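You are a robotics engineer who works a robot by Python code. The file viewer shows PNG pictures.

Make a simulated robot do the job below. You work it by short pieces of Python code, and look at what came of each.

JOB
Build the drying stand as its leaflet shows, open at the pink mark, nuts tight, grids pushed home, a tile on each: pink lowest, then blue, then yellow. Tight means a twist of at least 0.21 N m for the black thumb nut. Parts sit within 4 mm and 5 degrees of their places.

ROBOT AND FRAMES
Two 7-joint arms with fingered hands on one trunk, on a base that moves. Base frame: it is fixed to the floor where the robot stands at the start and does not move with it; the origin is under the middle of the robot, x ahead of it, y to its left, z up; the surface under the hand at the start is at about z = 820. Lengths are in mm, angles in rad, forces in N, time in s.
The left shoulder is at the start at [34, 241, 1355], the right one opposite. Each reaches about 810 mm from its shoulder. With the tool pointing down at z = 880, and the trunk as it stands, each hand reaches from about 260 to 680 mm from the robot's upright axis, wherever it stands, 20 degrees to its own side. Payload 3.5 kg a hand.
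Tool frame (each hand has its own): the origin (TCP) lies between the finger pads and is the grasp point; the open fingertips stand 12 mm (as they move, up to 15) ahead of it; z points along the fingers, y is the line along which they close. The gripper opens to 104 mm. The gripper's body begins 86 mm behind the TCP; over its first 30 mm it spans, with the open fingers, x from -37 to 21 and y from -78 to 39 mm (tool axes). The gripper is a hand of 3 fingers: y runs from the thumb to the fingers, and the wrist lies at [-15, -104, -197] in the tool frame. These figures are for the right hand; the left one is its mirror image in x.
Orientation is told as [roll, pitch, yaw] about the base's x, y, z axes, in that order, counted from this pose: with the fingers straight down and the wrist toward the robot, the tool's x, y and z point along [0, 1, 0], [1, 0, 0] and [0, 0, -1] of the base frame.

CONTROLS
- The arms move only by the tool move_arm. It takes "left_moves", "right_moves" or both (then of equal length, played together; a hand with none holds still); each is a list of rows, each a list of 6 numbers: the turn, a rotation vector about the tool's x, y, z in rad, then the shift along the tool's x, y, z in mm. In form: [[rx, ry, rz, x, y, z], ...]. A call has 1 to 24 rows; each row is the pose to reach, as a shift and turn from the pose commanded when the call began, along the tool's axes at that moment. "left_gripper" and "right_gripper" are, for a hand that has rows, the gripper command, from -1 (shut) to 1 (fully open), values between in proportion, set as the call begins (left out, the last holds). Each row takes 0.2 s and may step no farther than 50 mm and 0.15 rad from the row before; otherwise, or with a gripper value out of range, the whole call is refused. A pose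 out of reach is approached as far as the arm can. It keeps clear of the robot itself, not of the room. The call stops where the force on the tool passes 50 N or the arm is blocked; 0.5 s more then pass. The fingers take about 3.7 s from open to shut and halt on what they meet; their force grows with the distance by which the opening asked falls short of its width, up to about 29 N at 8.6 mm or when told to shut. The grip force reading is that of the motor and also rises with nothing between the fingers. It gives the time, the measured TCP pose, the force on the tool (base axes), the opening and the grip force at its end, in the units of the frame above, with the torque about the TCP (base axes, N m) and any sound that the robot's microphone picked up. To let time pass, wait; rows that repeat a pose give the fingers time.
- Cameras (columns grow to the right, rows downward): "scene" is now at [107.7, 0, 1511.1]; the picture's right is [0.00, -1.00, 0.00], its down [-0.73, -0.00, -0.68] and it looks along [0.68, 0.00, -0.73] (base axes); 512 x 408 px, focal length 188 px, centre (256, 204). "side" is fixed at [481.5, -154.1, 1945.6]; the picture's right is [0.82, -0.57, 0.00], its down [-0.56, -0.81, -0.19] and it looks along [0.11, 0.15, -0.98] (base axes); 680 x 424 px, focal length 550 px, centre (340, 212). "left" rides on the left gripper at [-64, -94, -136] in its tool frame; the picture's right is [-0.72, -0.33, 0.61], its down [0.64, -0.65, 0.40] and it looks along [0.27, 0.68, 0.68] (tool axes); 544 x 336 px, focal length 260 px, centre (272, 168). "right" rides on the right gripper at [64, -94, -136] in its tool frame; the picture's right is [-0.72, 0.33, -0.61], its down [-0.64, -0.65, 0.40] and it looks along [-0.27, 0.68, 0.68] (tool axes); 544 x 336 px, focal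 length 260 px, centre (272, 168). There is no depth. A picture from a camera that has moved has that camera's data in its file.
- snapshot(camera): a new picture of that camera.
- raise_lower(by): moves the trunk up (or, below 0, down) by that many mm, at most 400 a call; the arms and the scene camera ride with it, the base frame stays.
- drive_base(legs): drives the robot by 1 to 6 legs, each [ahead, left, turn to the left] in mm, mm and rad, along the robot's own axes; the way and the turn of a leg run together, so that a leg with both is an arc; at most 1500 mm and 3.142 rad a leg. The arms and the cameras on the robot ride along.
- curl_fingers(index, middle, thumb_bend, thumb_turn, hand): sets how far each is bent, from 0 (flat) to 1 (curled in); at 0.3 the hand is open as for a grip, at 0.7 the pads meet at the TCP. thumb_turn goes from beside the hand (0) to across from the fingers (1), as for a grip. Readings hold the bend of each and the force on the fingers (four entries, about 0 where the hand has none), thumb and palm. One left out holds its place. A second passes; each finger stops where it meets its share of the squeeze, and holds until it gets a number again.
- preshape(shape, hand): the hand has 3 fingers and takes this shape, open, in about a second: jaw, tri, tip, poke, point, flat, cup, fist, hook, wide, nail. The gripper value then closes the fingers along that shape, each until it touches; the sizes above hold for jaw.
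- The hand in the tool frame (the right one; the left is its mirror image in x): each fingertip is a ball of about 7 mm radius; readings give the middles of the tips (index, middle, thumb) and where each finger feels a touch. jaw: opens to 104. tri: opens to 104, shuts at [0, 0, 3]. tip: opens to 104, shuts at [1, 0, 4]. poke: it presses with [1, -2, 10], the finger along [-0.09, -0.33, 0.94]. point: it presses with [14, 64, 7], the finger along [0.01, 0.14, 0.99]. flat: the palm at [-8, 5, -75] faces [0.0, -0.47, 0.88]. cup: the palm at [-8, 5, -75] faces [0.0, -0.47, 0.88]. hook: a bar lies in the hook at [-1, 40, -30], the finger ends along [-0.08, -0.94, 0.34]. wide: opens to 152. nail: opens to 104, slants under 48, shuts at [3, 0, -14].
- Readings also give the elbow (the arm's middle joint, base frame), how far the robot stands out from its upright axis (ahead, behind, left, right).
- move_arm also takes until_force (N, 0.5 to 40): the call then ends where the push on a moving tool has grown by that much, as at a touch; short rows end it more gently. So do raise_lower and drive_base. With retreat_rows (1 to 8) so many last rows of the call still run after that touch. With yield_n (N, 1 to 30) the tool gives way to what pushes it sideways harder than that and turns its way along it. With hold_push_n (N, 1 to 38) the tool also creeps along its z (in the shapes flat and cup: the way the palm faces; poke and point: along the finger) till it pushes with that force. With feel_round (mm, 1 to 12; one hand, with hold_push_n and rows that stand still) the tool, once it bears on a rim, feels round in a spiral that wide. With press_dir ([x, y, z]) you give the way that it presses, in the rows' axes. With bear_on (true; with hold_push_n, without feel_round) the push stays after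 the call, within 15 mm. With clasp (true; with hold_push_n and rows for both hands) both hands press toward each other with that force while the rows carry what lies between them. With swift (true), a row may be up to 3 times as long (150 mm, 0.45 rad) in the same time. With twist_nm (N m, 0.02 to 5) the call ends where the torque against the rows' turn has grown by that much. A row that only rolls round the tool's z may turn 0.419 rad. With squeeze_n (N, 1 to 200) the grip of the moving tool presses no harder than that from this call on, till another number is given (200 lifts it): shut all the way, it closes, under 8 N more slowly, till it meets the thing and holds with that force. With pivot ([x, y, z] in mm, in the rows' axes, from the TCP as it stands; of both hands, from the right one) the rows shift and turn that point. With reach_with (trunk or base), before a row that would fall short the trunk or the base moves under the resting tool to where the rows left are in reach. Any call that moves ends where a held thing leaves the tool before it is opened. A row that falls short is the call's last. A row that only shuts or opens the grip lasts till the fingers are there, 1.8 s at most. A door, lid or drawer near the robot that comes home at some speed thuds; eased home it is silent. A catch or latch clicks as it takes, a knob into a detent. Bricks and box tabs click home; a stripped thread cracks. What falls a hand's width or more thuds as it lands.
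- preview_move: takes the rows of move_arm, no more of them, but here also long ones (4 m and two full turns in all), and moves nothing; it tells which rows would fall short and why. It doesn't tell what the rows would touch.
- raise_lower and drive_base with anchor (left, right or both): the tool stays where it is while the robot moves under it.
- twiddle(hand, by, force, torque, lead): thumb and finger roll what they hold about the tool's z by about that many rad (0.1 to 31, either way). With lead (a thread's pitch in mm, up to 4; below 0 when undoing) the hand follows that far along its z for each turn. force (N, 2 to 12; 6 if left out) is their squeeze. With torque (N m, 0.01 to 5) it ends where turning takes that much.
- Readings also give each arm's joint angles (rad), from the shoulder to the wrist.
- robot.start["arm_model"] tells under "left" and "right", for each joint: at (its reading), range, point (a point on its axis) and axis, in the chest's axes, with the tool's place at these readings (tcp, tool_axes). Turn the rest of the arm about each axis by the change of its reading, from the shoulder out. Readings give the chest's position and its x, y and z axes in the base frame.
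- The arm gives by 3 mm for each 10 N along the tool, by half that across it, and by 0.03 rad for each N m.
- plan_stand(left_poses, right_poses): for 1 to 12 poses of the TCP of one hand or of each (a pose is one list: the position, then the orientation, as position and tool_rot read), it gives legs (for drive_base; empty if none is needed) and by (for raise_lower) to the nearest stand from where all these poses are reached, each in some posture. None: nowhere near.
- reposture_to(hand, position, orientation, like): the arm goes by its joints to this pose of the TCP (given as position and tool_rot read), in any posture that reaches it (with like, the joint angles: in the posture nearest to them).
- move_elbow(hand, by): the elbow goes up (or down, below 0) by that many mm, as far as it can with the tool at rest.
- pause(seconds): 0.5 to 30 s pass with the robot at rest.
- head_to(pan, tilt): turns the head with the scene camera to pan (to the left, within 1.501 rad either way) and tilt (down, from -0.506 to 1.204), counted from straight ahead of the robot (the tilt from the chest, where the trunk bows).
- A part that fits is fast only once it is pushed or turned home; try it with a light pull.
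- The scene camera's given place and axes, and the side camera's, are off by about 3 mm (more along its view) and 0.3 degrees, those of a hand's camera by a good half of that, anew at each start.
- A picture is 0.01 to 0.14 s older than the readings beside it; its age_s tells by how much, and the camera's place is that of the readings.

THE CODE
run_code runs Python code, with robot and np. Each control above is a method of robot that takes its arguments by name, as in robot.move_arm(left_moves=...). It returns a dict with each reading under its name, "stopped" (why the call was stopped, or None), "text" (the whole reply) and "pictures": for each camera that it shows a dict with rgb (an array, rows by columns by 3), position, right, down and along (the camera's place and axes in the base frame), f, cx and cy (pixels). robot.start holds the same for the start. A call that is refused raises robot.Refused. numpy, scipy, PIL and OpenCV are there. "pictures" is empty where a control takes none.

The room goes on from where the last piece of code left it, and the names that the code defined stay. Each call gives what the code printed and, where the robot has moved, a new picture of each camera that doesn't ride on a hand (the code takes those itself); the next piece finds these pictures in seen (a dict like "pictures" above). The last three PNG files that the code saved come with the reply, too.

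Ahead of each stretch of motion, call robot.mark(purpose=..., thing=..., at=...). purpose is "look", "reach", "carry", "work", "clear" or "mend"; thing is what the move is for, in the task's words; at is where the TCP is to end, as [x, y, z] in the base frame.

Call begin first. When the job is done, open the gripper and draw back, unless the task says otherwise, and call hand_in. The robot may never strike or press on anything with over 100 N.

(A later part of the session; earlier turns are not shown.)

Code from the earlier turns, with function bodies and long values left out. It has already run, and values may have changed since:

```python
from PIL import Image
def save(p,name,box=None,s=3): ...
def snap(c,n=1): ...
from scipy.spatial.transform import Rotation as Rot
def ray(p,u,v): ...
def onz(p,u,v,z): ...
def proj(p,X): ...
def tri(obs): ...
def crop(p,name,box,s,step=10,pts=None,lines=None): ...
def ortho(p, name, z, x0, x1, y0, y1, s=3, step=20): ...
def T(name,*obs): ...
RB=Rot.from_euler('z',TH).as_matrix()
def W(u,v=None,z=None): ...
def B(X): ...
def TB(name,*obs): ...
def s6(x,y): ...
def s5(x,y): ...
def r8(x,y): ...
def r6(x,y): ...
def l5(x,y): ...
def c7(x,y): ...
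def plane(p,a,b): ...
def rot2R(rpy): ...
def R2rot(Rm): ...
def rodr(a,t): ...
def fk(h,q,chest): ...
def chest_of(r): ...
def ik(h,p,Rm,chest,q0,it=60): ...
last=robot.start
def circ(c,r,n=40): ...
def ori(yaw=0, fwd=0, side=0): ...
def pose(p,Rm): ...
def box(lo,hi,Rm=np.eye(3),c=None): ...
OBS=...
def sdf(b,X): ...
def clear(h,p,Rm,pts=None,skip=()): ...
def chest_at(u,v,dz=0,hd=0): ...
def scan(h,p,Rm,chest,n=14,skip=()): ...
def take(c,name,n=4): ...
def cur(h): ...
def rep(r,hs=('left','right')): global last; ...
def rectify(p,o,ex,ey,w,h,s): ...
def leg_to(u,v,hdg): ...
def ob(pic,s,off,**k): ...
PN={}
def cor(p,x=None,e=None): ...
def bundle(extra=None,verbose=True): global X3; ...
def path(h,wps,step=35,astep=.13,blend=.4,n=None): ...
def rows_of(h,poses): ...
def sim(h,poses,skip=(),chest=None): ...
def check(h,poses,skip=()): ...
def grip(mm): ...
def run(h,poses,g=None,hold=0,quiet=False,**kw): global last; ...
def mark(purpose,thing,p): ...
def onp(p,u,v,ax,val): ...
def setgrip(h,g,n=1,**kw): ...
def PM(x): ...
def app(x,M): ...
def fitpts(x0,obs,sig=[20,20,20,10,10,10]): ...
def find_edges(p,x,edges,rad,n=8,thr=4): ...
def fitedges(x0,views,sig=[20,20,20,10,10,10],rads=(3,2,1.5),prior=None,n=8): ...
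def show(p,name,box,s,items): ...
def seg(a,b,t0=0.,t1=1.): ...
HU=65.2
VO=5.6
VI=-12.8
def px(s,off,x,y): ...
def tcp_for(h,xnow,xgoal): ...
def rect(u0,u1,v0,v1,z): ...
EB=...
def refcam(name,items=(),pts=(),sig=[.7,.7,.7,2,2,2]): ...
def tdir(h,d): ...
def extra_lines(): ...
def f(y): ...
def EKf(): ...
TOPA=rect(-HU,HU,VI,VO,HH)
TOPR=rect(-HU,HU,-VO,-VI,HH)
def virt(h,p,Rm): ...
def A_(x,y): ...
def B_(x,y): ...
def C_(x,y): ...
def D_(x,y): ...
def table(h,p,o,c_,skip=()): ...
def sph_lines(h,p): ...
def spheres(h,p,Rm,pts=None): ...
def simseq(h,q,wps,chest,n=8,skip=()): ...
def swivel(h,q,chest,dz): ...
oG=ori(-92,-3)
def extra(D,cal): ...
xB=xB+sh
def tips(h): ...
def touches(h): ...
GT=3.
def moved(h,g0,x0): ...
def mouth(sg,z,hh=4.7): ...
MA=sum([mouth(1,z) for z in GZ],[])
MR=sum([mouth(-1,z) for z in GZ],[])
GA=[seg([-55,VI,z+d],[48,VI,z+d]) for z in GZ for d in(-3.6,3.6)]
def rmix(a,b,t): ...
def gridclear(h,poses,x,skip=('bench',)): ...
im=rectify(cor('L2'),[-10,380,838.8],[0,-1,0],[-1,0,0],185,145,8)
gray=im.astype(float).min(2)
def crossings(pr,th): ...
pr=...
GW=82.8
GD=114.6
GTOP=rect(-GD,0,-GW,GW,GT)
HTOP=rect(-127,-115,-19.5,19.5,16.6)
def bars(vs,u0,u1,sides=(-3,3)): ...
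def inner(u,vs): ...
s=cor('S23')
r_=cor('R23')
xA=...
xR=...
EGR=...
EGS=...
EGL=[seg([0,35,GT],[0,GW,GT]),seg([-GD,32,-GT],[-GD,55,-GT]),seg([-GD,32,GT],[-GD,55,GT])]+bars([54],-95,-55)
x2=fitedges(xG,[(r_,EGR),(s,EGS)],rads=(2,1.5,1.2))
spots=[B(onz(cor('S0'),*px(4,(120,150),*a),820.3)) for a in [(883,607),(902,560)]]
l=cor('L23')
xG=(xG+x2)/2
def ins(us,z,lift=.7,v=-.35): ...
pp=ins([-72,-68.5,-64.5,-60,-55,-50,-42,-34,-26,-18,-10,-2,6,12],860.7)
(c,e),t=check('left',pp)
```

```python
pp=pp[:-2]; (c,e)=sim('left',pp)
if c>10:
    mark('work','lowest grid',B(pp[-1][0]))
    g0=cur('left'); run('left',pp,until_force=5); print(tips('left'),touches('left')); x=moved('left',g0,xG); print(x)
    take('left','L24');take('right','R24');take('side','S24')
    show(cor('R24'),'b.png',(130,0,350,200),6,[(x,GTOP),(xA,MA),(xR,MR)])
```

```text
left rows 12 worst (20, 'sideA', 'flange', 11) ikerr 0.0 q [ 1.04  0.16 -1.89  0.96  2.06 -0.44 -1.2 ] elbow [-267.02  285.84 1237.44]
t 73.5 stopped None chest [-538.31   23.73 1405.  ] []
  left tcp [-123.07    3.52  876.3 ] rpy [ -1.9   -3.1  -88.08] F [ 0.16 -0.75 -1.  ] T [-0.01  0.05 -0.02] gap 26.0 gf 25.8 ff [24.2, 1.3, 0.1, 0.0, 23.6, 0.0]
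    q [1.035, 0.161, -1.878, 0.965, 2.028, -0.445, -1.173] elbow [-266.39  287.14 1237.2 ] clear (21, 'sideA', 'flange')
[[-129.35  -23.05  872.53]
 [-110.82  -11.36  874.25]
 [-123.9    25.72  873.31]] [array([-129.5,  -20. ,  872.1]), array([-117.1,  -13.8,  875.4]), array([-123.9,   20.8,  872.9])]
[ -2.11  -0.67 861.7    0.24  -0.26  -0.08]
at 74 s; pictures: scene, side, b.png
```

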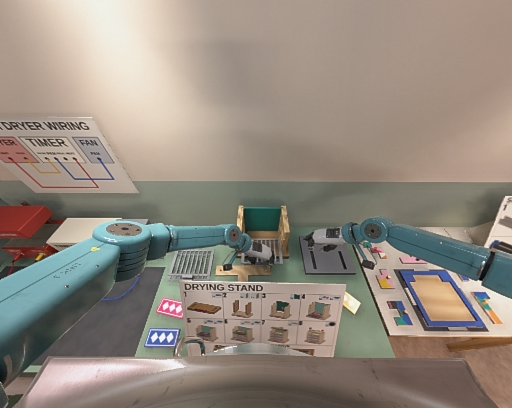

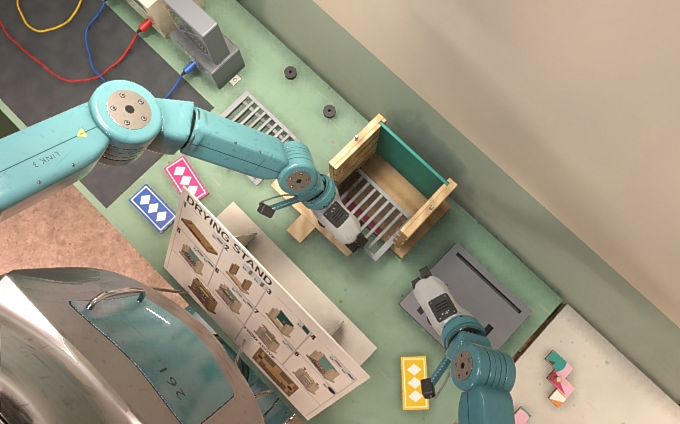

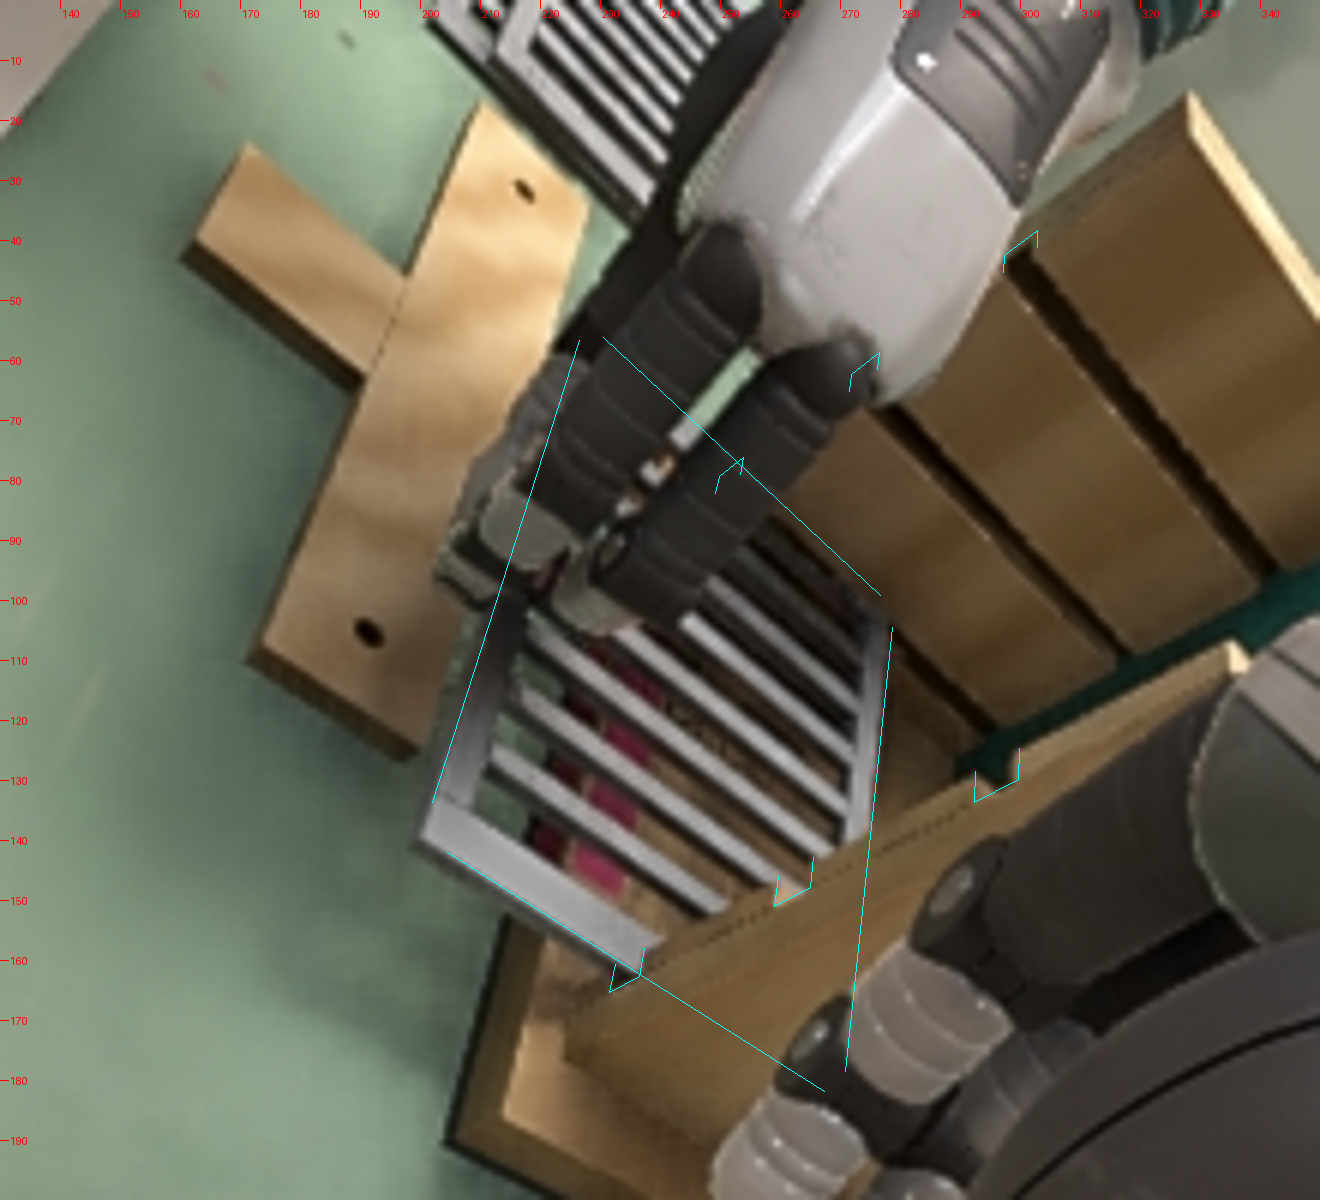

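```python
def pushposes(h,piv,D,tilt,n=9,over=6):
    p0,Rm=cur(h); p0=B(p0); out=[]
    for d in list(np.linspace(0,D,n+1)[1:])+[D+over/2,D+over]:
        Q=Rot.from_euler('y',-tilt*min(1,d/(D-4)),degrees=True).as_matrix()
        out.append((W(piv+Q@(p0-piv)+[d,0,-.5*min(1,d/20)]),RB@Q@RB.T@Rm))
    return out
pp=pushposes('left',np.array([-126.5,0,872.8]),55,20); (c,e),t=check('left',pp)
if c>=8:
    mark('work','lowest grid',B(pp[-1][0]))
    run('left',pp,until_force=7,squeeze_n=14); print(tips('left'),touches('left')); extra_lines()
    take('left','L25');take('right','R25');take('side','S25')
    xH=np.array([52,-.4,860.3,0,0,-.15])
    show(cor('R25'),'b.png',(130,0,350,200),6,[(xH,GTOP),(xA,MA),(xR,MR),(xB,EB)]);show(cor('L25'),'a.png',(60,60,400,336),4,[(xH,GTOP+HTOP),(xB,EB)])
```

```text
left rows 11 worst (6, 'sideA', 'flange', 10) ikerr 0.1 q [ 1.05  0.14 -1.98  0.95  1.82 -0.12 -1.12] elbow [-265.52  280.42 1238.99]
preview: every row is in reach
left fingertips at the last pose, as now bent (base frame): [[638.0, -36.0, 871.0], [651.0, -21.0, 878.0], [633.0, 12.0, 874.0]]
at 74 s; pictures: scene, side
```

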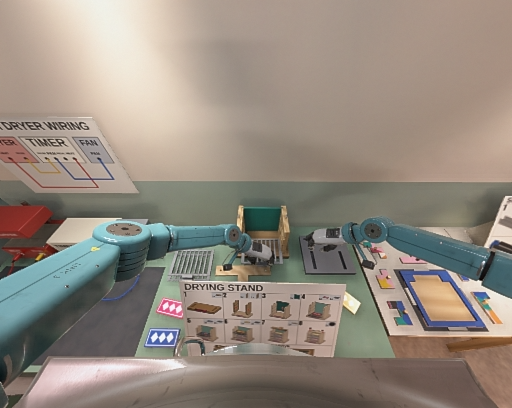

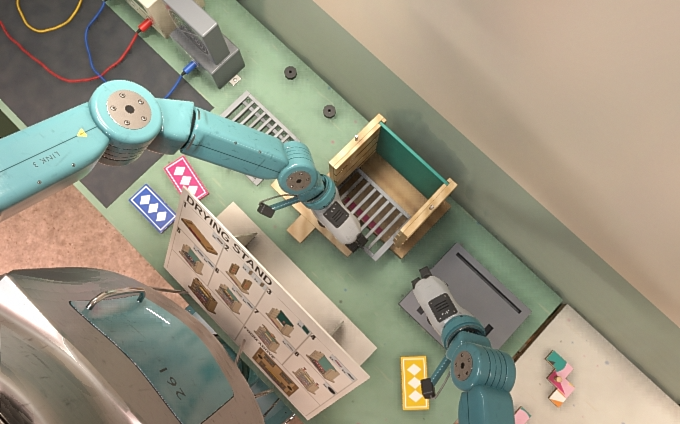

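```python
pp=pushposes('left',np.array([-126.5,0,872.8]),55,24); (c,e),t=check('left',pp)
if c>=8:
    mark('work','lowest grid',B(pp[-1][0]))
    run('left',pp,until_force=7,squeeze_n=14); print(tips('left'),touches('left')); extra_lines()
    take('left','L25');take('right','R25');take('side','S25')
    xH=np.array([52,-.4,860.3,0,0,-.15])
    show(cor('R25'),'b.png',(130,0,350,200),6,[(xH,GTOP),(xA,MA),(xR,MR),(xB,EB)]);show(cor('L25'),'a.png',(60,60,400,336),4,[(xH,GTOP+HTOP),(xB,EB)])
```

```text
left rows 11 worst (14, 'sideA', 'flange', 10) ikerr 0.1 q [ 1.23  0.01 -2.46  1.01  1.95  0.19 -0.85] elbow [-244.55  251.04 1276.33]
preview: every row is in reach
left fingertips at the last pose, as now bent (base frame): [[638.0, -36.0, 871.0], [651.0, -21.0, 879.0], [633.0, 12.0, 874.0]]
t 76.9 stopped stopped in row 11 (left hand): the force on the tool changed by as much as was asked; the commanded pose now lies on the row's line, as far along as the tool got chest [-538.59   24.4  1406.9 ] []
  left tcp [-67.96   1.74 876.1 ] rpy [ -1.9  -26.95 -89.27] F [-2.29 -0.77  0.2 ] T [-0.01  0.08  0.03] gap 29.6 gf 14.0 ff [12.6, 0.8, 0.1, 0.0, 12.8, 0.0]
    q [1.199, 0.049, -2.37, 1.018, 2.025, 0.141, -1.026] elbow [-247.6   260.66 1273.4 ] clear (18, 'sideA', 'flange')
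[[-71.1  -25.04 870.45]
 [-56.   -13.22 879.09]
 [-68.66  25.28 871.82]] [array([-71.8, -19.9, 870.8]), array([-61.7, -13.7, 875.4]), array([-68.8,  19.7, 871.7])]
['left_touch: [[-6.4, 21.4, 3.6], [4.9, 15.5, 3.9], [-2.2, -18.1, 3.0]]', "left joints allow a turn about the tool's z of: [0.0, -1.92]", "stopped in row 11 (left hand): the force on the tool changed by as much as was asked; the commanded pose now lies on the row's line, as far along as the tool got"]
at 77 s; pictures: scene, side, b.png, a.png
```

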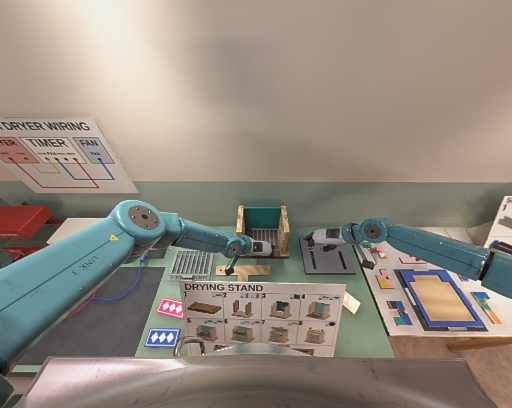

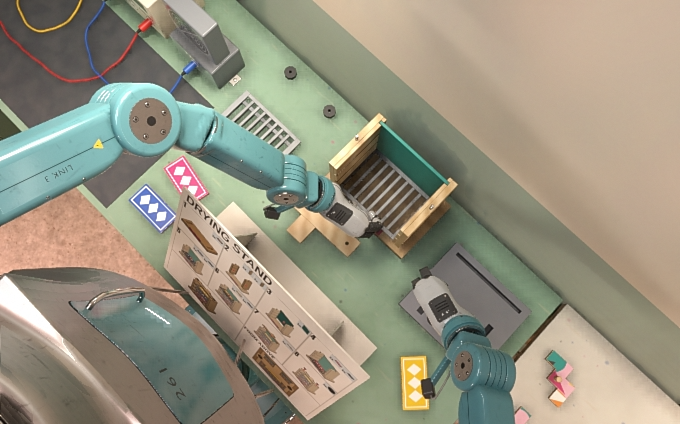

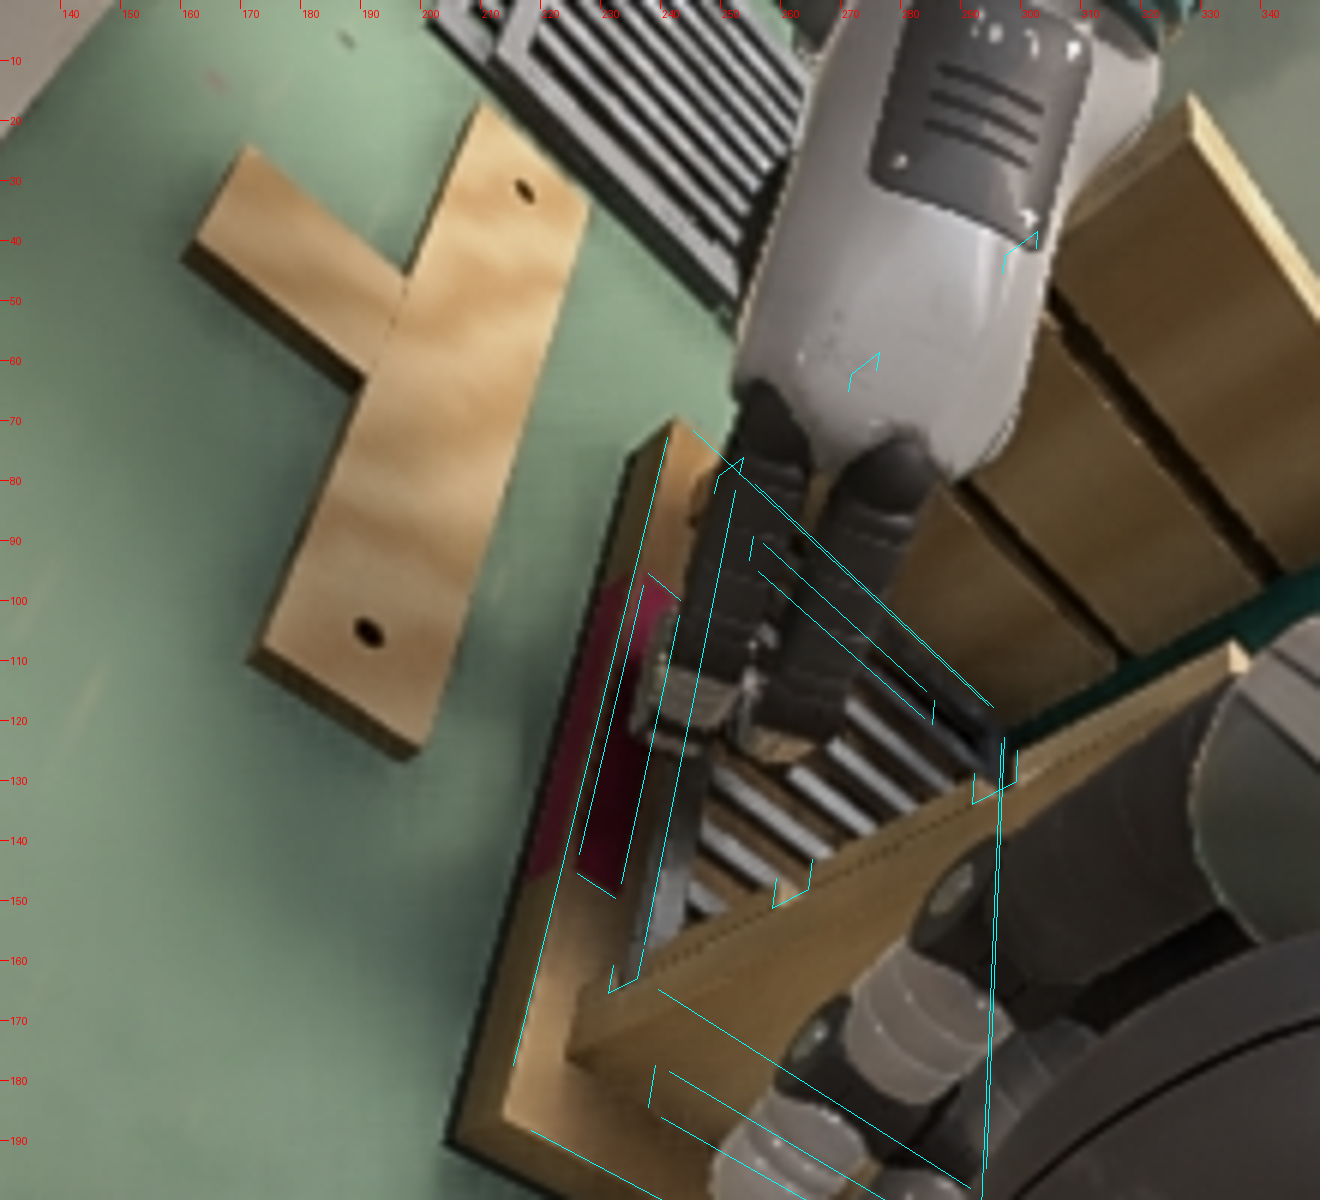

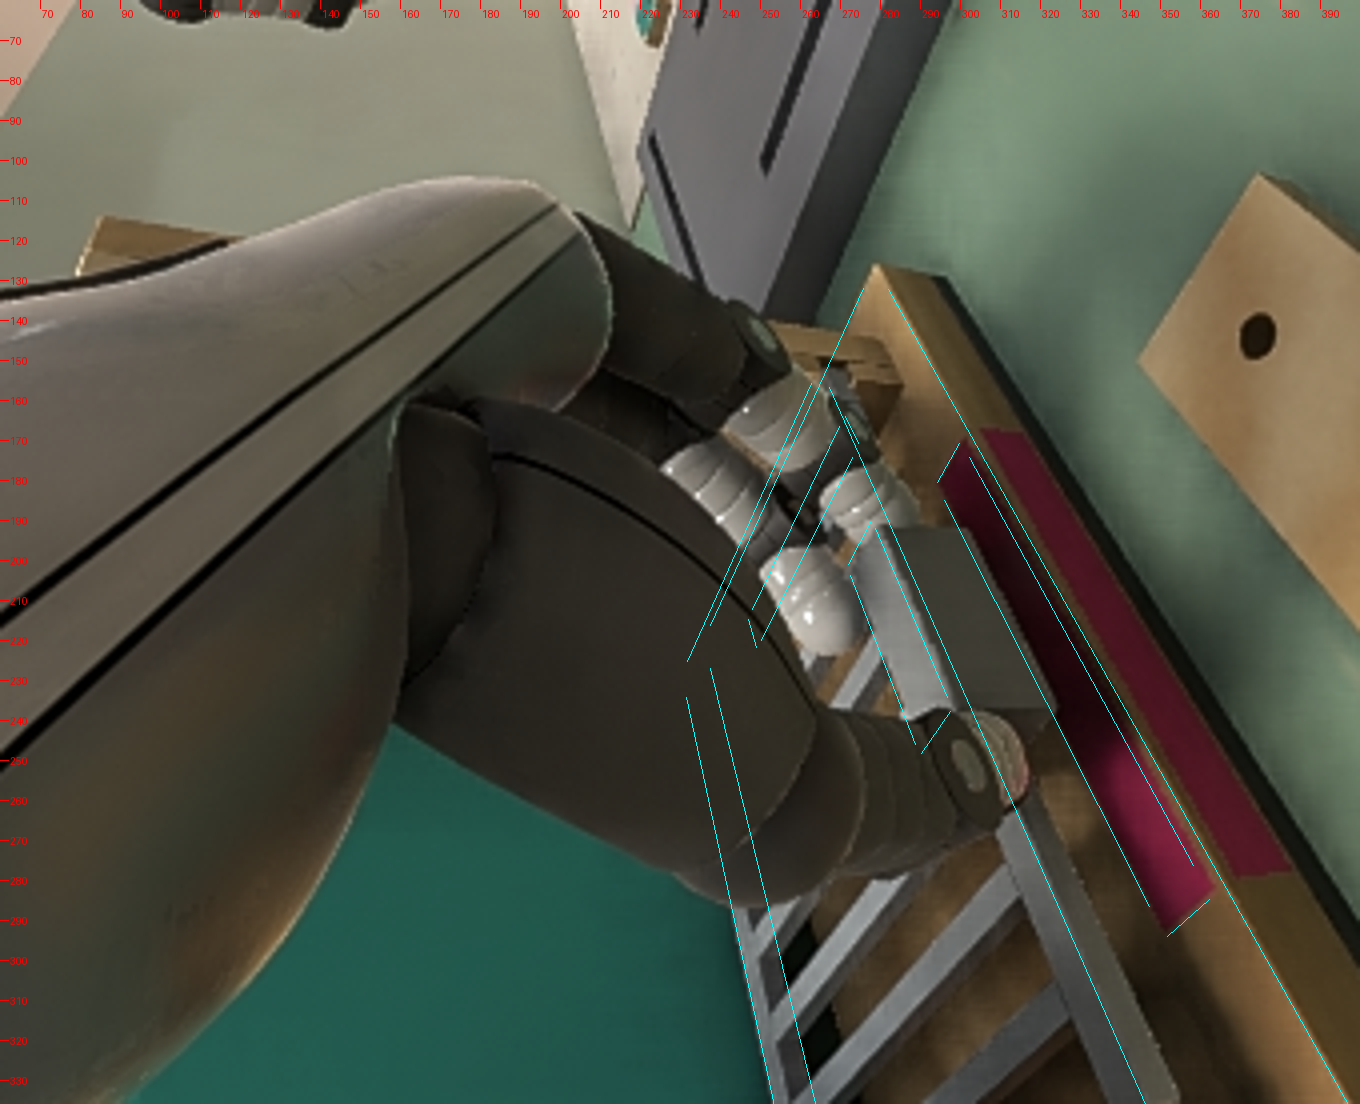

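```python
crop(cor('L19'),'a.png',(415,80,544,290),6); crop(cor('S25'),'b.png',(125,150,215,240),11); crop(cor('L23'),'c.png',(235,30,300,95),14)
```

```text
at 77 s; pictures: a.png, b.png, c.png
```

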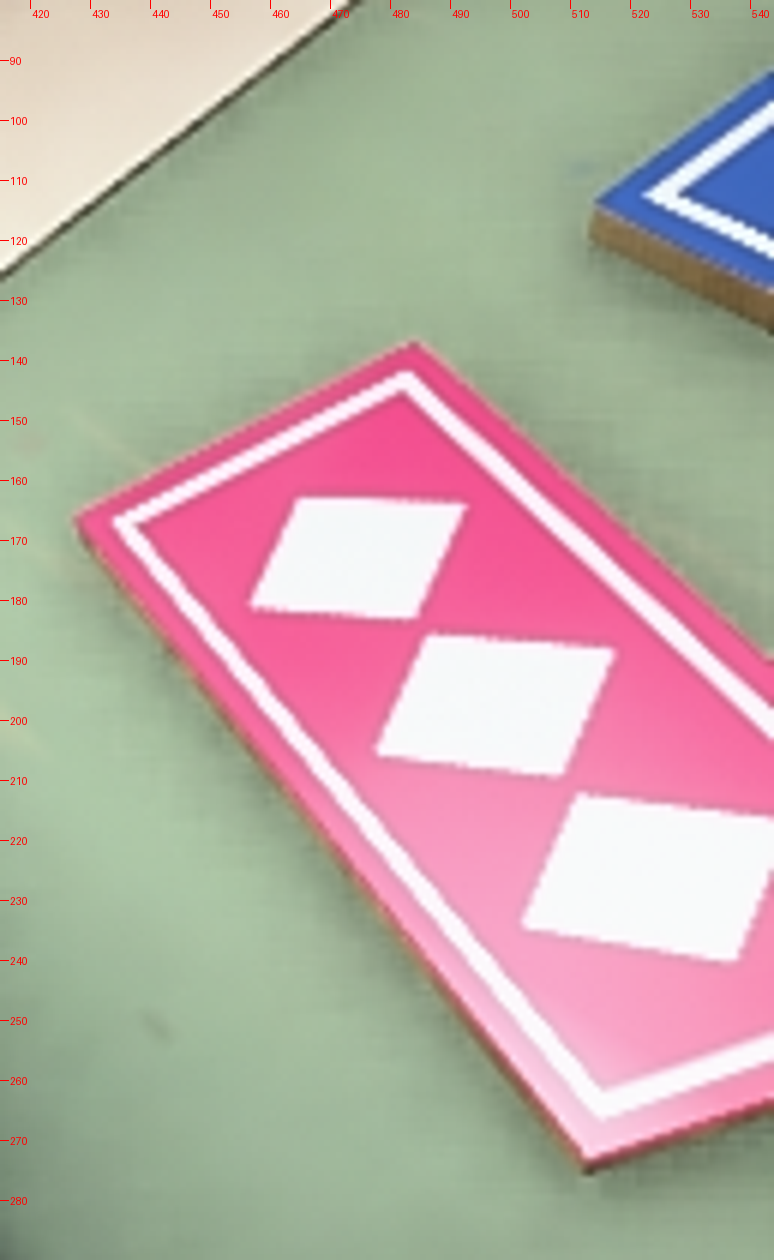

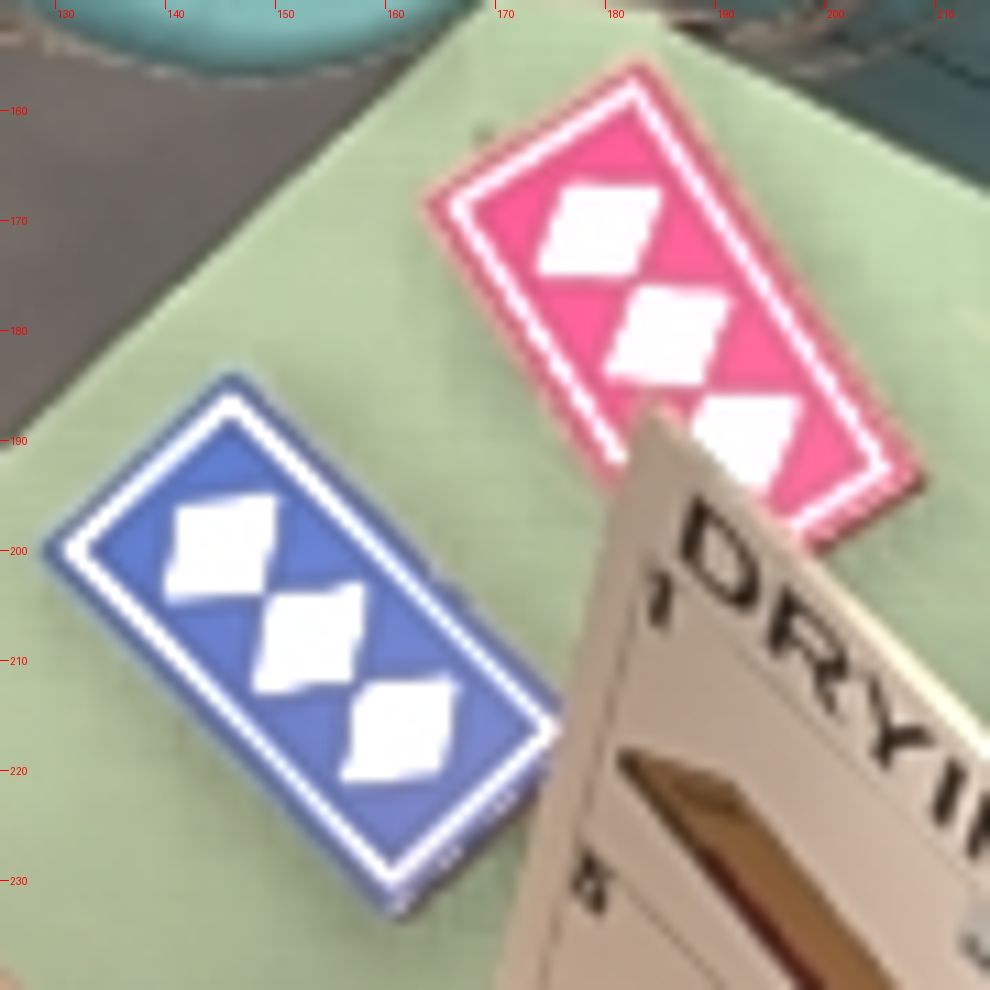

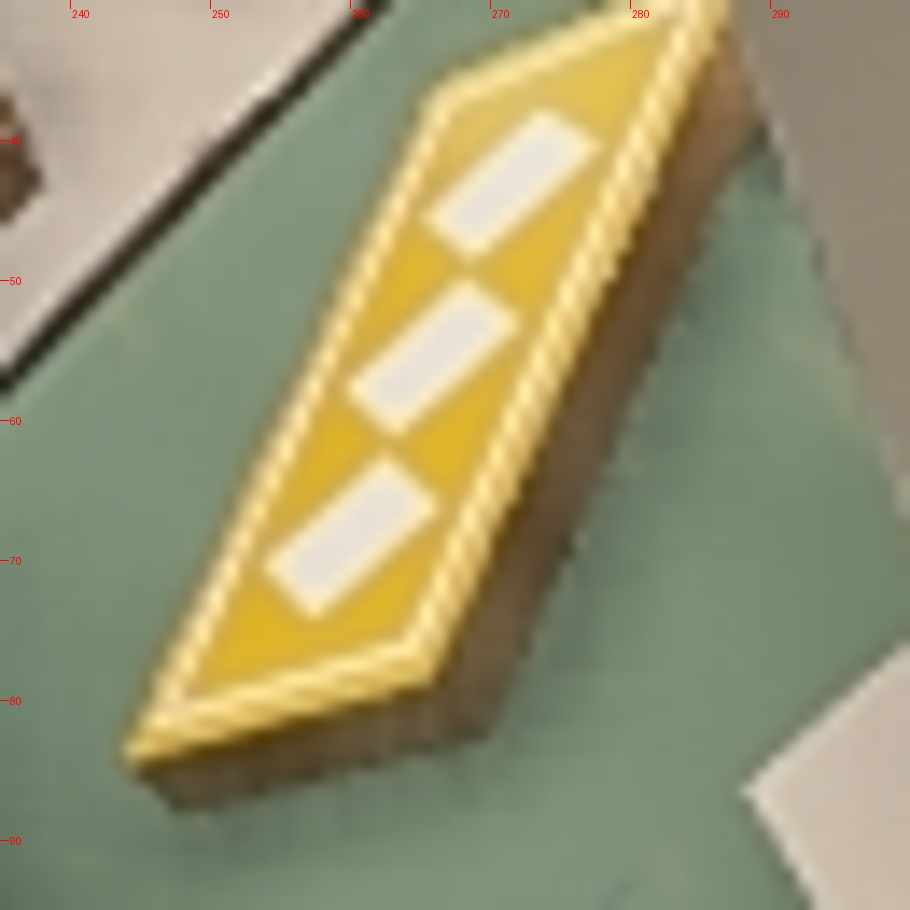

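```python
l=cor('L23'); s=cor('S0')
a=TB('yel c1',(l,*px(14,(235,30),432,682)),(s,*px(6,(380,220),122,820)),(cor('R10'),342/3.5,414/3.5))
b=TB('yel c2',(l,*px(14,(235,30),120,762)),(s,*px(6,(380,220),277,815)),(cor('R10'),349/3.5,561/3.5))
for th in (8,9,10,11,12): print(th,(proj(l,W(a-[0,0,th]))-proj(l,W(a)))*14)
print('seen',(490-432,738-682),(178-120,815-762))
l=cor('L19'); s=cor('S25')
pa=TB('pink BR',(l,*px(6,(415,80),72,518)),(s,*px(11,(125,150),922,473))); pb=TB('pink BL',(l,*px(6,(415,80),591,1160)),(s,*px(11,(125,150),641,58))); print(np.linalg.norm(pa-pb),np.linalg.norm(a-b))
TL=50.;TW=25.
def tilefit(x0,obs):
    return fitpts(x0,obs,sig=[20,20,2,.05,.05,20])
xP=tilefit([-266,321,830,0,0,-11],[(l,[TW,-TL,0],px(6,(415,80),72,518)),(l,[TW,TL,0],px(6,(415,80),591,1160)),(l,[-TW,-TL,0],px(6,(415,80),415,338))]+[(s,m,px(11,(125,150),*a)) for m,a in [([TW,-TL,0],(922,473)),([TW,TL,0],(641,58)),([-TW,TL,0],(420,201)),([0,0,0],(669,336))]])
xU=tilefit([-352,326,830,0,0,0],[(l,[TW,-TL,0],px(6,(415,80),591,203))]+[(s,m,px(11,(125,150),*a)) for m,a in [([TW,TL,0],(233,368)),([-TW,TL,0],(39,549)),([-TW,-TL,0],(391,919)),([0,0,0],(309,638))]])
xY=tilefit([-233,-302,830,0,0,-45],[(cor('S0'),m,px(6,(380,220),*a)) for m,a in [([-TW,TL,0],(122,820)),([TW,TL,0],(277,815)),([TW,-TL,0],(295,1137)),([-TW,-TL,0],(136,1141))]]+[(cor('R10'),[-TW,TL,0],px(3.5,(0,0),342,414)),(cor('R10'),[TW,TL,0],px(3.5,(0,0),349,561))])
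c_=chest_of(last)
simseq('left',last['left_joint angles'],[([-105,5,900],ori(-89,15)),([-150,120,915],ori(-85,0)),([-190,290,910],ori(-50,0)),([-266,321,880],ori(-11,0)),([-266,321,831],ori(-11,0)),([-240,320,930],ori(-10,0)),([-80,260,1050],ori(-5,0)),([-30,20,1060],ori(0,0)),([-13,0,1000],ori(0,0)),([-13,0,875],ori(0,0))],c_);
```

```text
yel c1 [-214.77 -244.69  829.38] [array([-0.1,  0.2]), array([ 0.2, -0.2]), array([-0.6, -0.6])]
yel c2 [-178.94 -280.09  829.78] [array([-0.5,  0.4]), array([0. , 0.1]), array([-0.7, -0.5])]
8 [49.8  52.15]
9 [55.92 58.56]
10 [62.03 64.96]
11 [68.11 71.33]
12 [74.18 77.68]
seen (58, 56) (58, 53)
pink BR [-250.69  265.54  830.66] [array([ 0.2, -0.1]), array([ 0.1, -0. ])]
pink BL [-232.    362.68  832.28] [array([ 0.7, -0.2]), array([ 0.2, -0.1])]
98.94141813989162 50.37235284900373
pts fit [-265.81  318.53  829.95    0.01   -0.    -11.  ] sd [0.19 0.17 0.52 0.05 0.05 0.15] res [-0.3 -0.4  0.3  0.8  0.1 -0.4  0.4  0.4  0.5  0.1  0.3  0.2  0.4  0.3]
pts fit [-352.14  324.25  830.81    0.      0.      0.05] sd [0.31 0.27 0.69 0.05 0.05 0.4 ] res [ 0.3 -0.1  0.2 -0.2 -0.1  0.2  0.5 -0.2  0.5  0.1]
pts fit [-231.55 -298.12  830.28   -0.     -0.    -44.71] sd [0.26 0.29 0.74 0.05 0.05 0.31] res [ 0.6 -0.3  0.2 -0.  -0.2 -0.3  0.4 -0.4 -0.1 -0.2 -0.4 -0.4]
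   [-105    5  900] worst (18, 'sideA', 'flange') end (34, 'sideA', 'flange') err 0 q [ 1.32  0.08 -2.38  1.19  2.13 -0.01 -0.96] elbow z 1305
   [-150  120  915] worst (34, 'sideA', 'flange') end (36, 'leaflet', 'cam') err 0 q [ 1.28  0.5  -2.15  1.42  2.17 -0.32 -1.13] elbow z 1306
   [-190  290  910] worst (24, 'leaflet', 'cam') end (89, 'leaflet', 'cam') err 0 q [ 1.43  0.9  -2.53  1.72  2.22  0.18 -0.89] elbow z 1351
   [-266  321  880] worst (64, 'leaflet', 'cam') end (64, 'leaflet', 'cam') err 0 q [ 1.18  0.98 -2.51  1.95  2.68  0.85 -0.95] elbow z 1313
   [-266  321  831] worst (48, 'leaflet', 'cam') end (48, 'leaflet', 'cam') err 0 q [ 1.03  0.87 -2.45  1.74  2.6   0.83 -0.83] elbow z 1277
   [-240  320  930] worst (50, 'leaflet', 'cam') end (63, 'leaflet', 'cam') err 0 q [ 1.39  1.05 -2.56  2.08  2.84  0.82 -1.09] elbow z 1351
   [ -80  260 1050] worst (26, 'leaflet', 'cam') end (118, 'leaflet', 'cam') err 119 q [ 1.7   0.88 -2.57  1.9   2.86  0.58 -0.82] elbow z 1404
   [ -30   20 1060] worst (90, 'wall', 'h3') end (90, 'wall', 'h3') err 202 q [ 1.69  0.14 -2.57  1.28  2.86  0.11 -0.1 ] elbow z 1411
   [ -13    0 1000] worst (73, 'wall', 'h3') end (73, 'wall', 'h3') err 201 q [ 1.46 -0.   -2.57  0.92  2.86  0.02 -0.09] elbow z 1342
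   [-13   0 875] worst (24, 'back', 'h3') end (24, 'back', 'h3') err 189 q [ 0.9  -0.4  -1.57  0.03  0.55 -0.47  1.08] elbow z 1237
at 77 s; pictures: none, as the robot has not moved
```

```python
OBS['grids']=box([-184,205,820],[-38,372,847])
def simjoint(h,q0,q1,c_,n=12):
    wc=(1e9,)
    for t in np.linspace(0,1,n+1):
        x,Rx,pts,_=fk(h,q0+(q1-q0)*t,c_); cl=clear(h,x,Rx,pts); ft=min(round(float(sdf(b,B(x+Rx@np.array(f_))))) for b in OBS.values() for f_ in ([0,50,4],[0,-50,4],[0,60,-35]))
        print('    ',B(x).round(),cl,ft); wc=min(wc,cl,(ft,'tips'))
    return wc
q=simseq('left',last['left_joint angles'],[([-110,5,895],ori(-89,10)),([-140,120,915],ori(-88,0)),([-150,290,930],ori(-88,0))],c_)
oP=ori(-11,0)
for q3 in (-1.0,-1.4):
    qq,e,pts=ik('left',W(-266,319,900),oP,c_,[.3,.9,q3,1.9,.8,-.8,.3]); print('tile hover',qq,e,pts[3][2])
    simjoint('left',q,qq,c_,8)
    q1=simseq('left',qq,[([-266,319,831],oP),([-240,320,930],oP),([-80,260,1050],ori(-5,0)),([-30,20,1060],ori(0,0)),([-13,0,1000],ori(0,0)),([-13,0,875],ori(0,0)),([-13,0,1050],ori(0,0)),([-120,270,1050],ori(-60,0)),([-160,289,940],oG),([-160,289,845],oG),([-190,200,880],oG),([-190,0,925],ori(-88,0)),([-68,0,925],ori(-88,10))],c_)
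print('elbow route')
q=simseq('left',last['left_joint angles'],[([-110,5,895],ori(-89,10)),([-140,120,915],ori(-88,0)),([-150,290,930],ori(-88,0))],c_)
q2=swivel('left',q,c_,-70); print(q2)
simseq('left',q2,[([-266,319,900],oP)],c_,n=16);
```

```text
[-110    5  895] worst (18, 'sideA', 'flange') end (27, 'sideA', 'flange') err 0 q [ 1.21  0.14 -2.16  1.11  2.04 -0.22 -1.01] elbow z 1278
   [-140  120  915] worst (26, 'sideA', 'flange') end (40, 'sideA', 'h3') err 0 q [ 1.21  0.5  -2.03  1.34  2.14 -0.44 -1.2 ] elbow z 1292
   [-150  290  930] worst (48, 'sideA', 'h3') end (77, 'fan', 'j7') err 0 q [ 1.14  0.89 -1.86  1.35  2.28 -0.7  -1.62] elbow z 1307
tile hover [-0.25  1.04 -0.65  2.03 -0.02 -0.66  1.01] 0.026863521917599702 1239.7676552207845
     [-150.  290.  930.] (77, 'fan', 'j7') 79
     [-197.  281.  901.] (93, 'fan', 'wrist') 48
     [-234.  276.  880.] (90, 'grids', 'h3') 45
     [-261.  275.  866.] (78, 'leaflet', 'h2') 31
     [-277.  278.  858.] (71, 'leaflet', 'h2') 21
     [-284.  284.  856.] (66, 'leaflet', 'cam') 19
     [-284.  294.  862.] (64, 'leaflet', 'cam') 26
     [-277.  306.  876.] (65, 'leaflet', 'cam') 45
     [-266.  319.  900.] (70, 'leaflet', 'cam') 59
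   [-266  319  831] worst (47, 'leaflet', 'cam') end (47, 'leaflet', 'cam') err 0 q [-0.21  0.87 -0.7   1.74 -0.11 -0.51  0.98] elbow z 1198
   [-240  320  930] worst (49, 'leaflet', 'cam') end (65, 'leaflet', 'cam') err 0 q [-0.15  1.1  -0.67  2.08  0.11 -0.72  0.97] elbow z 1252
   [ -80  260 1050] worst (27, 'leaflet', 'cam') end (118, 'leaflet', 'cam') err 0 q [ 0.5   0.78 -0.72  1.95  0.49 -1.26  0.73] elbow z 1215
   [ -30   20 1060] worst (63, 'leaflet', 'elbow') end (63, 'leaflet', 'elbow') err 0 q [ 0.79  0.05 -0.97  1.45  0.13 -1.48  0.95] elbow z 1201
   [ -13    0 1000] worst (57, 'leaflet', 'elbow') end (57, 'leaflet', 'fore') err 0 q [ 0.78 -0.05 -1.01  1.16  0.08 -1.26  0.98] elbow z 1200
   [-13   0 875] worst (24, 'back', 'h3') end (24, 'back', 'h3') err 0 q [ 0.79 -0.27 -1.06  0.42 -0.04 -0.72  1.11] elbow z 1212
   [ -13    0 1050] worst (24, 'back', 'h3') end (66, 'leaflet', 'elbow') err 0 q [ 0.83 -0.03 -0.97  1.28  0.12 -1.4   0.95] elbow z 1210
   [-120  270 1050] worst (66, 'leaflet', 'fore') end (136, 'leaflet', 'thumb') err 0 q [ 0.63  1.   -0.84  1.8   1.4  -0.96 -0.53] elbow z 1269
   [-160  289  940] worst (82, 'fan', 'j7') end (82, 'fan', 'j7') err 0 q [ 0.6   0.82 -0.92  1.34  1.68 -1.17 -1.44] elbow z 1229
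   [-160  289  845] worst (28, 'fan', 'wrist') end (28, 'fan', 'wrist') err 0 q [ 0.58  0.59 -0.93  0.89  1.69 -1.12 -1.75] elbow z 1193
   [-190  200  880] worst (37, 'fan', 'wrist') end (71, 'gusL', 'h3') err 0 q [ 0.53  0.65 -1.02  1.35  1.52 -0.99 -1.31] elbow z 1191
   [-190    0  925] worst (2, 'leaflet', 'cam') end (2, 'leaflet', 'cam') err 0 q [ 0.62  0.29 -1.16  1.46  1.05 -0.95 -0.68] elbow z 1169
   [-68   0 925] worst (13, 'leaflet', 'cam') end (25, 'sideA', 'flange') err 0 q [ 0.79  0.12 -1.1   0.98  1.19 -0.83 -1.06] elbow z 1197
tile hover [-0.08  1.13 -0.88  2.03 -0.11 -0.67  1.21] 0.0007524245299681048 1255.7814991911312
     [-150.  290.  930.] (77, 'fan', 'j7') 79
     [-199.  292.  901.] (93, 'fan', 'wrist') 46
     [-237.  296.  879.] (87, 'grids', 'h3') 45
     [-264.  302.  864.] (76, 'grids', 'h3') 26
     [-280.  308.  856.] (74, 'grids', 'h3') 15
     [-287.  313.  854.] (77, 'leaflet', 'cam') 13
     [-286.  318.  860.] (71, 'leaflet', 'cam') 22
     [-278.  320.  875.] (69, 'leaflet', 'cam') 43
     [-266.  319.  900.] (70, 'leaflet', 'cam') 59
   [-266  319  831] worst (47, 'leaflet', 'cam') end (47, 'leaflet', 'cam') err 0 q [-0.08  0.95 -0.9   1.74 -0.22 -0.53  1.22] elbow z 1211
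   [-240  320  930] worst (49, 'leaflet', 'cam') end (65, 'leaflet', 'cam') err 0 q [ 0.03  1.17 -0.9   2.08  0.04 -0.71  1.14] elbow z 1269
   [ -80  260 1050] worst (27, 'leaflet', 'cam') end (118, 'leaflet', 'cam') err 0 q [ 0.62  0.86 -0.88  1.95  0.52 -1.2   0.83] elbow z 1239
   [ -30   20 1060] worst (78, 'leaflet', 'elbow') end (78, 'leaflet', 'elbow') err 0 q [ 0.86  0.09 -1.07  1.45  0.22 -1.47  1.04] elbow z 1215
   [ -13    0 1000] worst (66, 'leaflet', 'fore') end (66, 'leaflet', 'fore') err 0 q [ 0.84 -0.01 -1.11  1.16  0.16 -1.25  1.06] elbow z 1211
   [-13   0 875] worst (24, 'back', 'h3') end (24, 'back', 'h3') err 0 q [ 0.81 -0.26 -1.17  0.42  0.05 -0.72  1.15] elbow z 1214
   [ -13    0 1050] worst (24, 'back', 'h3') end (73, 'wall', 'h3') err 0 q [ 0.89  0.01 -1.08  1.28  0.2  -1.39  1.03] elbow z 1223
   [-120  270 1050] worst (81, 'leaflet', 'fore') end (136, 'leaflet', 'thumb') err 0 q [ 0.76  1.05 -1.02  1.8   1.46 -0.87 -0.52] elbow z 1290
   [-160  289  940] worst (82, 'fan', 'j7') end (82, 'fan', 'j7') err 0 q [ 0.68  0.86 -1.07  1.34  1.77 -1.1  -1.45] elbow z 1244
   [-160  289  845] worst (28, 'fan', 'wrist') end (28, 'fan', 'wrist') err 0 q [ 0.63  0.62 -1.07  0.89  1.8  -1.06 -1.76] elbow z 1201
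   [-190  200  880] worst (37, 'fan', 'wrist') end (71, 'gusL', 'h3') err 0 q [ 0.61  0.69 -1.17  1.35  1.61 -0.91 -1.31] elbow z 1205
   [-190    0  925] worst (2, 'leaflet', 'cam') end (2, 'leaflet', 'cam') err 0 q [ 0.72  0.33 -1.31  1.46  1.12 -0.85 -0.61] elbow z 1185
   [-68   0 925] worst (13, 'leaflet', 'cam') end (25, 'sideA', 'flange') err 0 q [ 0.85  0.14 -1.24  0.98  1.3  -0.77 -1.03] elbow z 1208
elbow route
   [-110    5  895] worst (18, 'sideA', 'flange') end (27, 'sideA', 'flange') err 0 q [ 1.21  0.14 -2.16  1.11  2.04 -0.22 -1.01] elbow z 1278
   [-140  120  915] worst (26, 'sideA', 'flange') end (40, 'sideA', 'h3') err 0 q [ 1.21  0.5  -2.03  1.34  2.14 -0.44 -1.2 ] elbow z 1292
   [-150  290  930] worst (48, 'sideA', 'h3') end (77, 'fan', 'j7') err 0 q [ 1.14  0.89 -1.86  1.35  2.28 -0.7  -1.62] elbow z 1307
[ 0.63  0.85 -1.02  1.35  1.72 -1.03 -1.43]
   [-266  319  900] worst (70, 'leaflet', 'cam') end (70, 'leaflet', 'cam') err 0 q [-0.4   0.9  -0.41  2.03  0.11 -0.67  0.72] elbow z 1216
at 77 s; pictures: none, as the robot has not moved
```

```python
mark('clear','lowest grid',[-140,120,920])
setgrip('left',grip(64))
OBS['grid1']=box([-62,-83,857],[52,83,863.5])
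pp=path('left',[([-108,5,900],ori(-89,11)),([-140,120,920],ori(-88,0)),([-150,290,945],ori(-88,0))],step=34); (c,e),t=check('left',pp)
if c>12 and last['left_finger_gap']>50:
    run('left',pp); take('right','R26'); take('side','S26'); take('left','L26')
    hv=np.array([-266,319,920.]); qq,e,pts=ik('left',W(hv),oP,chest_of(last),[-0.08,1.13,-0.88,2.03,-0.11,-0.67,1.21])
    w=simjoint('left',np.array(last['left_joint angles']),qq,chest_of(last),8)
    if w[0]>22:
        mark('reach','pink tile',[-266,319,832])
        rep(robot.reposture_to(hand='left',position=[float(a) for a in W(hv)],orientation=[float(a) for a in R2rot(oP)],like=[float(a) for a in qq]),('left',))
        TT=rect(-TW,TW,-TL,TL,0)
        take('left','L27'); show(cor('L27'),'a.png',(200,130,500,336),5,[(xP,TT),(xU,TT)]); print(last['left_fingertips'])
    show(cor('R26'),'b.png',(200,50,350,200),7,[(xH,GTOP+HTOP)])
```

```text
t 78.3 stopped None chest [-538.1   24.3 1406.9] []
  left tcp [-67.18   4.64 877.2 ] rpy [ -1.9  -27.13 -89.14] F [-0.08 -0.39  0.3 ] T [ 0.03 -0.03 -0.03] gap 64.4 gf 0.0 ff [0.0, 0.1, 0.0, 0.0, 0.0, 0.0]
    q [1.197, 0.051, -2.368, 1.018, 2.021, 0.143, -1.026] elbow [-247.6   260.66 1273.4 ] clear (17, 'sideA', 'flange')
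[[-5.8, 38.2, 4.5], [11.0, 38.6, 4.5], [0.0, -40.3, 3.5]] []
left rows 12 worst (19, 'sideA', 'flange', 0) ikerr 0.1 q [ 1.19  0.92 -1.89  1.4   2.27 -0.7  -1.59] elbow [-334.94  488.97 1317.87]
preview: every row is in reach
left fingertips at the last pose, as now bent (base frame): [[499.0, 214.0, 939.0], [515.0, 218.0, 939.0], [486.0, 293.0, 940.0]]
t 81.2 stopped None chest [-537.45   24.48 1405.8 ] []
  left tcp [-149.72  288.3   944.5 ] rpy [ -0.4   -0.13 -87.74] F [ 0.45  0.22 -0.7 ] T [-0.   -0.01 -0.03] gap 64.4 gf 0.0 ff [0.1, 0.0, 0.0, 0.1, 0.0, 0.1]
    q [1.173, 0.922, -1.869, 1.393, 2.271, -0.703, -1.592] elbow [-336.53  487.07 1315.5 ] clear (86, 'fan', 'j7')
     [-148.  289.  943.] (84, 'fan', 'j7') 92
     [-198.  291.  914.] (100, 'fan', 'wrist') 59
     [-237.  295.  893.] (93, 'leaflet', 'h2') 52
     [-264.  301.  879.] (84, 'leaflet', 'h2') 41
     [-281.  308.  871.] (80, 'leaflet', 'h2') 31
     [-289.  314.  870.] (80, 'leaflet', 'h2') 30
     [-287.  319.  877.] (78, 'leaflet', 'cam') 40
     [-279.  321.  894.] (76, 'leaflet', 'cam') 60
     [-266.  319.  920.] (79, 'leaflet', 'cam') 76
t 84.5 stopped None chest [-538.58   22.36 1406.8 ] []
  left tcp [-265.74  319.12  920.6 ] rpy [ -0.05   0.07 -10.96] F [-0.78  0.16  0.6 ] T [-0.02 -0.02  0.02] gap 64.4 gf 0.1 ff [0.1, 0.1, 0.1, 0.0, 0.1, 0.1]
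    q [-0.11, 1.173, -0.836, 2.103, -0.061, -0.703, 1.194] elbow [-519.53  532.75 1266.1 ] clear (79, 'leaflet', 'cam')
[[-5.8, 38.2, 4.5], [11.0, 38.6, 4.5], [0.0, -40.3, 3.5]]
at 84 s; pictures: scene, side, a.png, b.png
```

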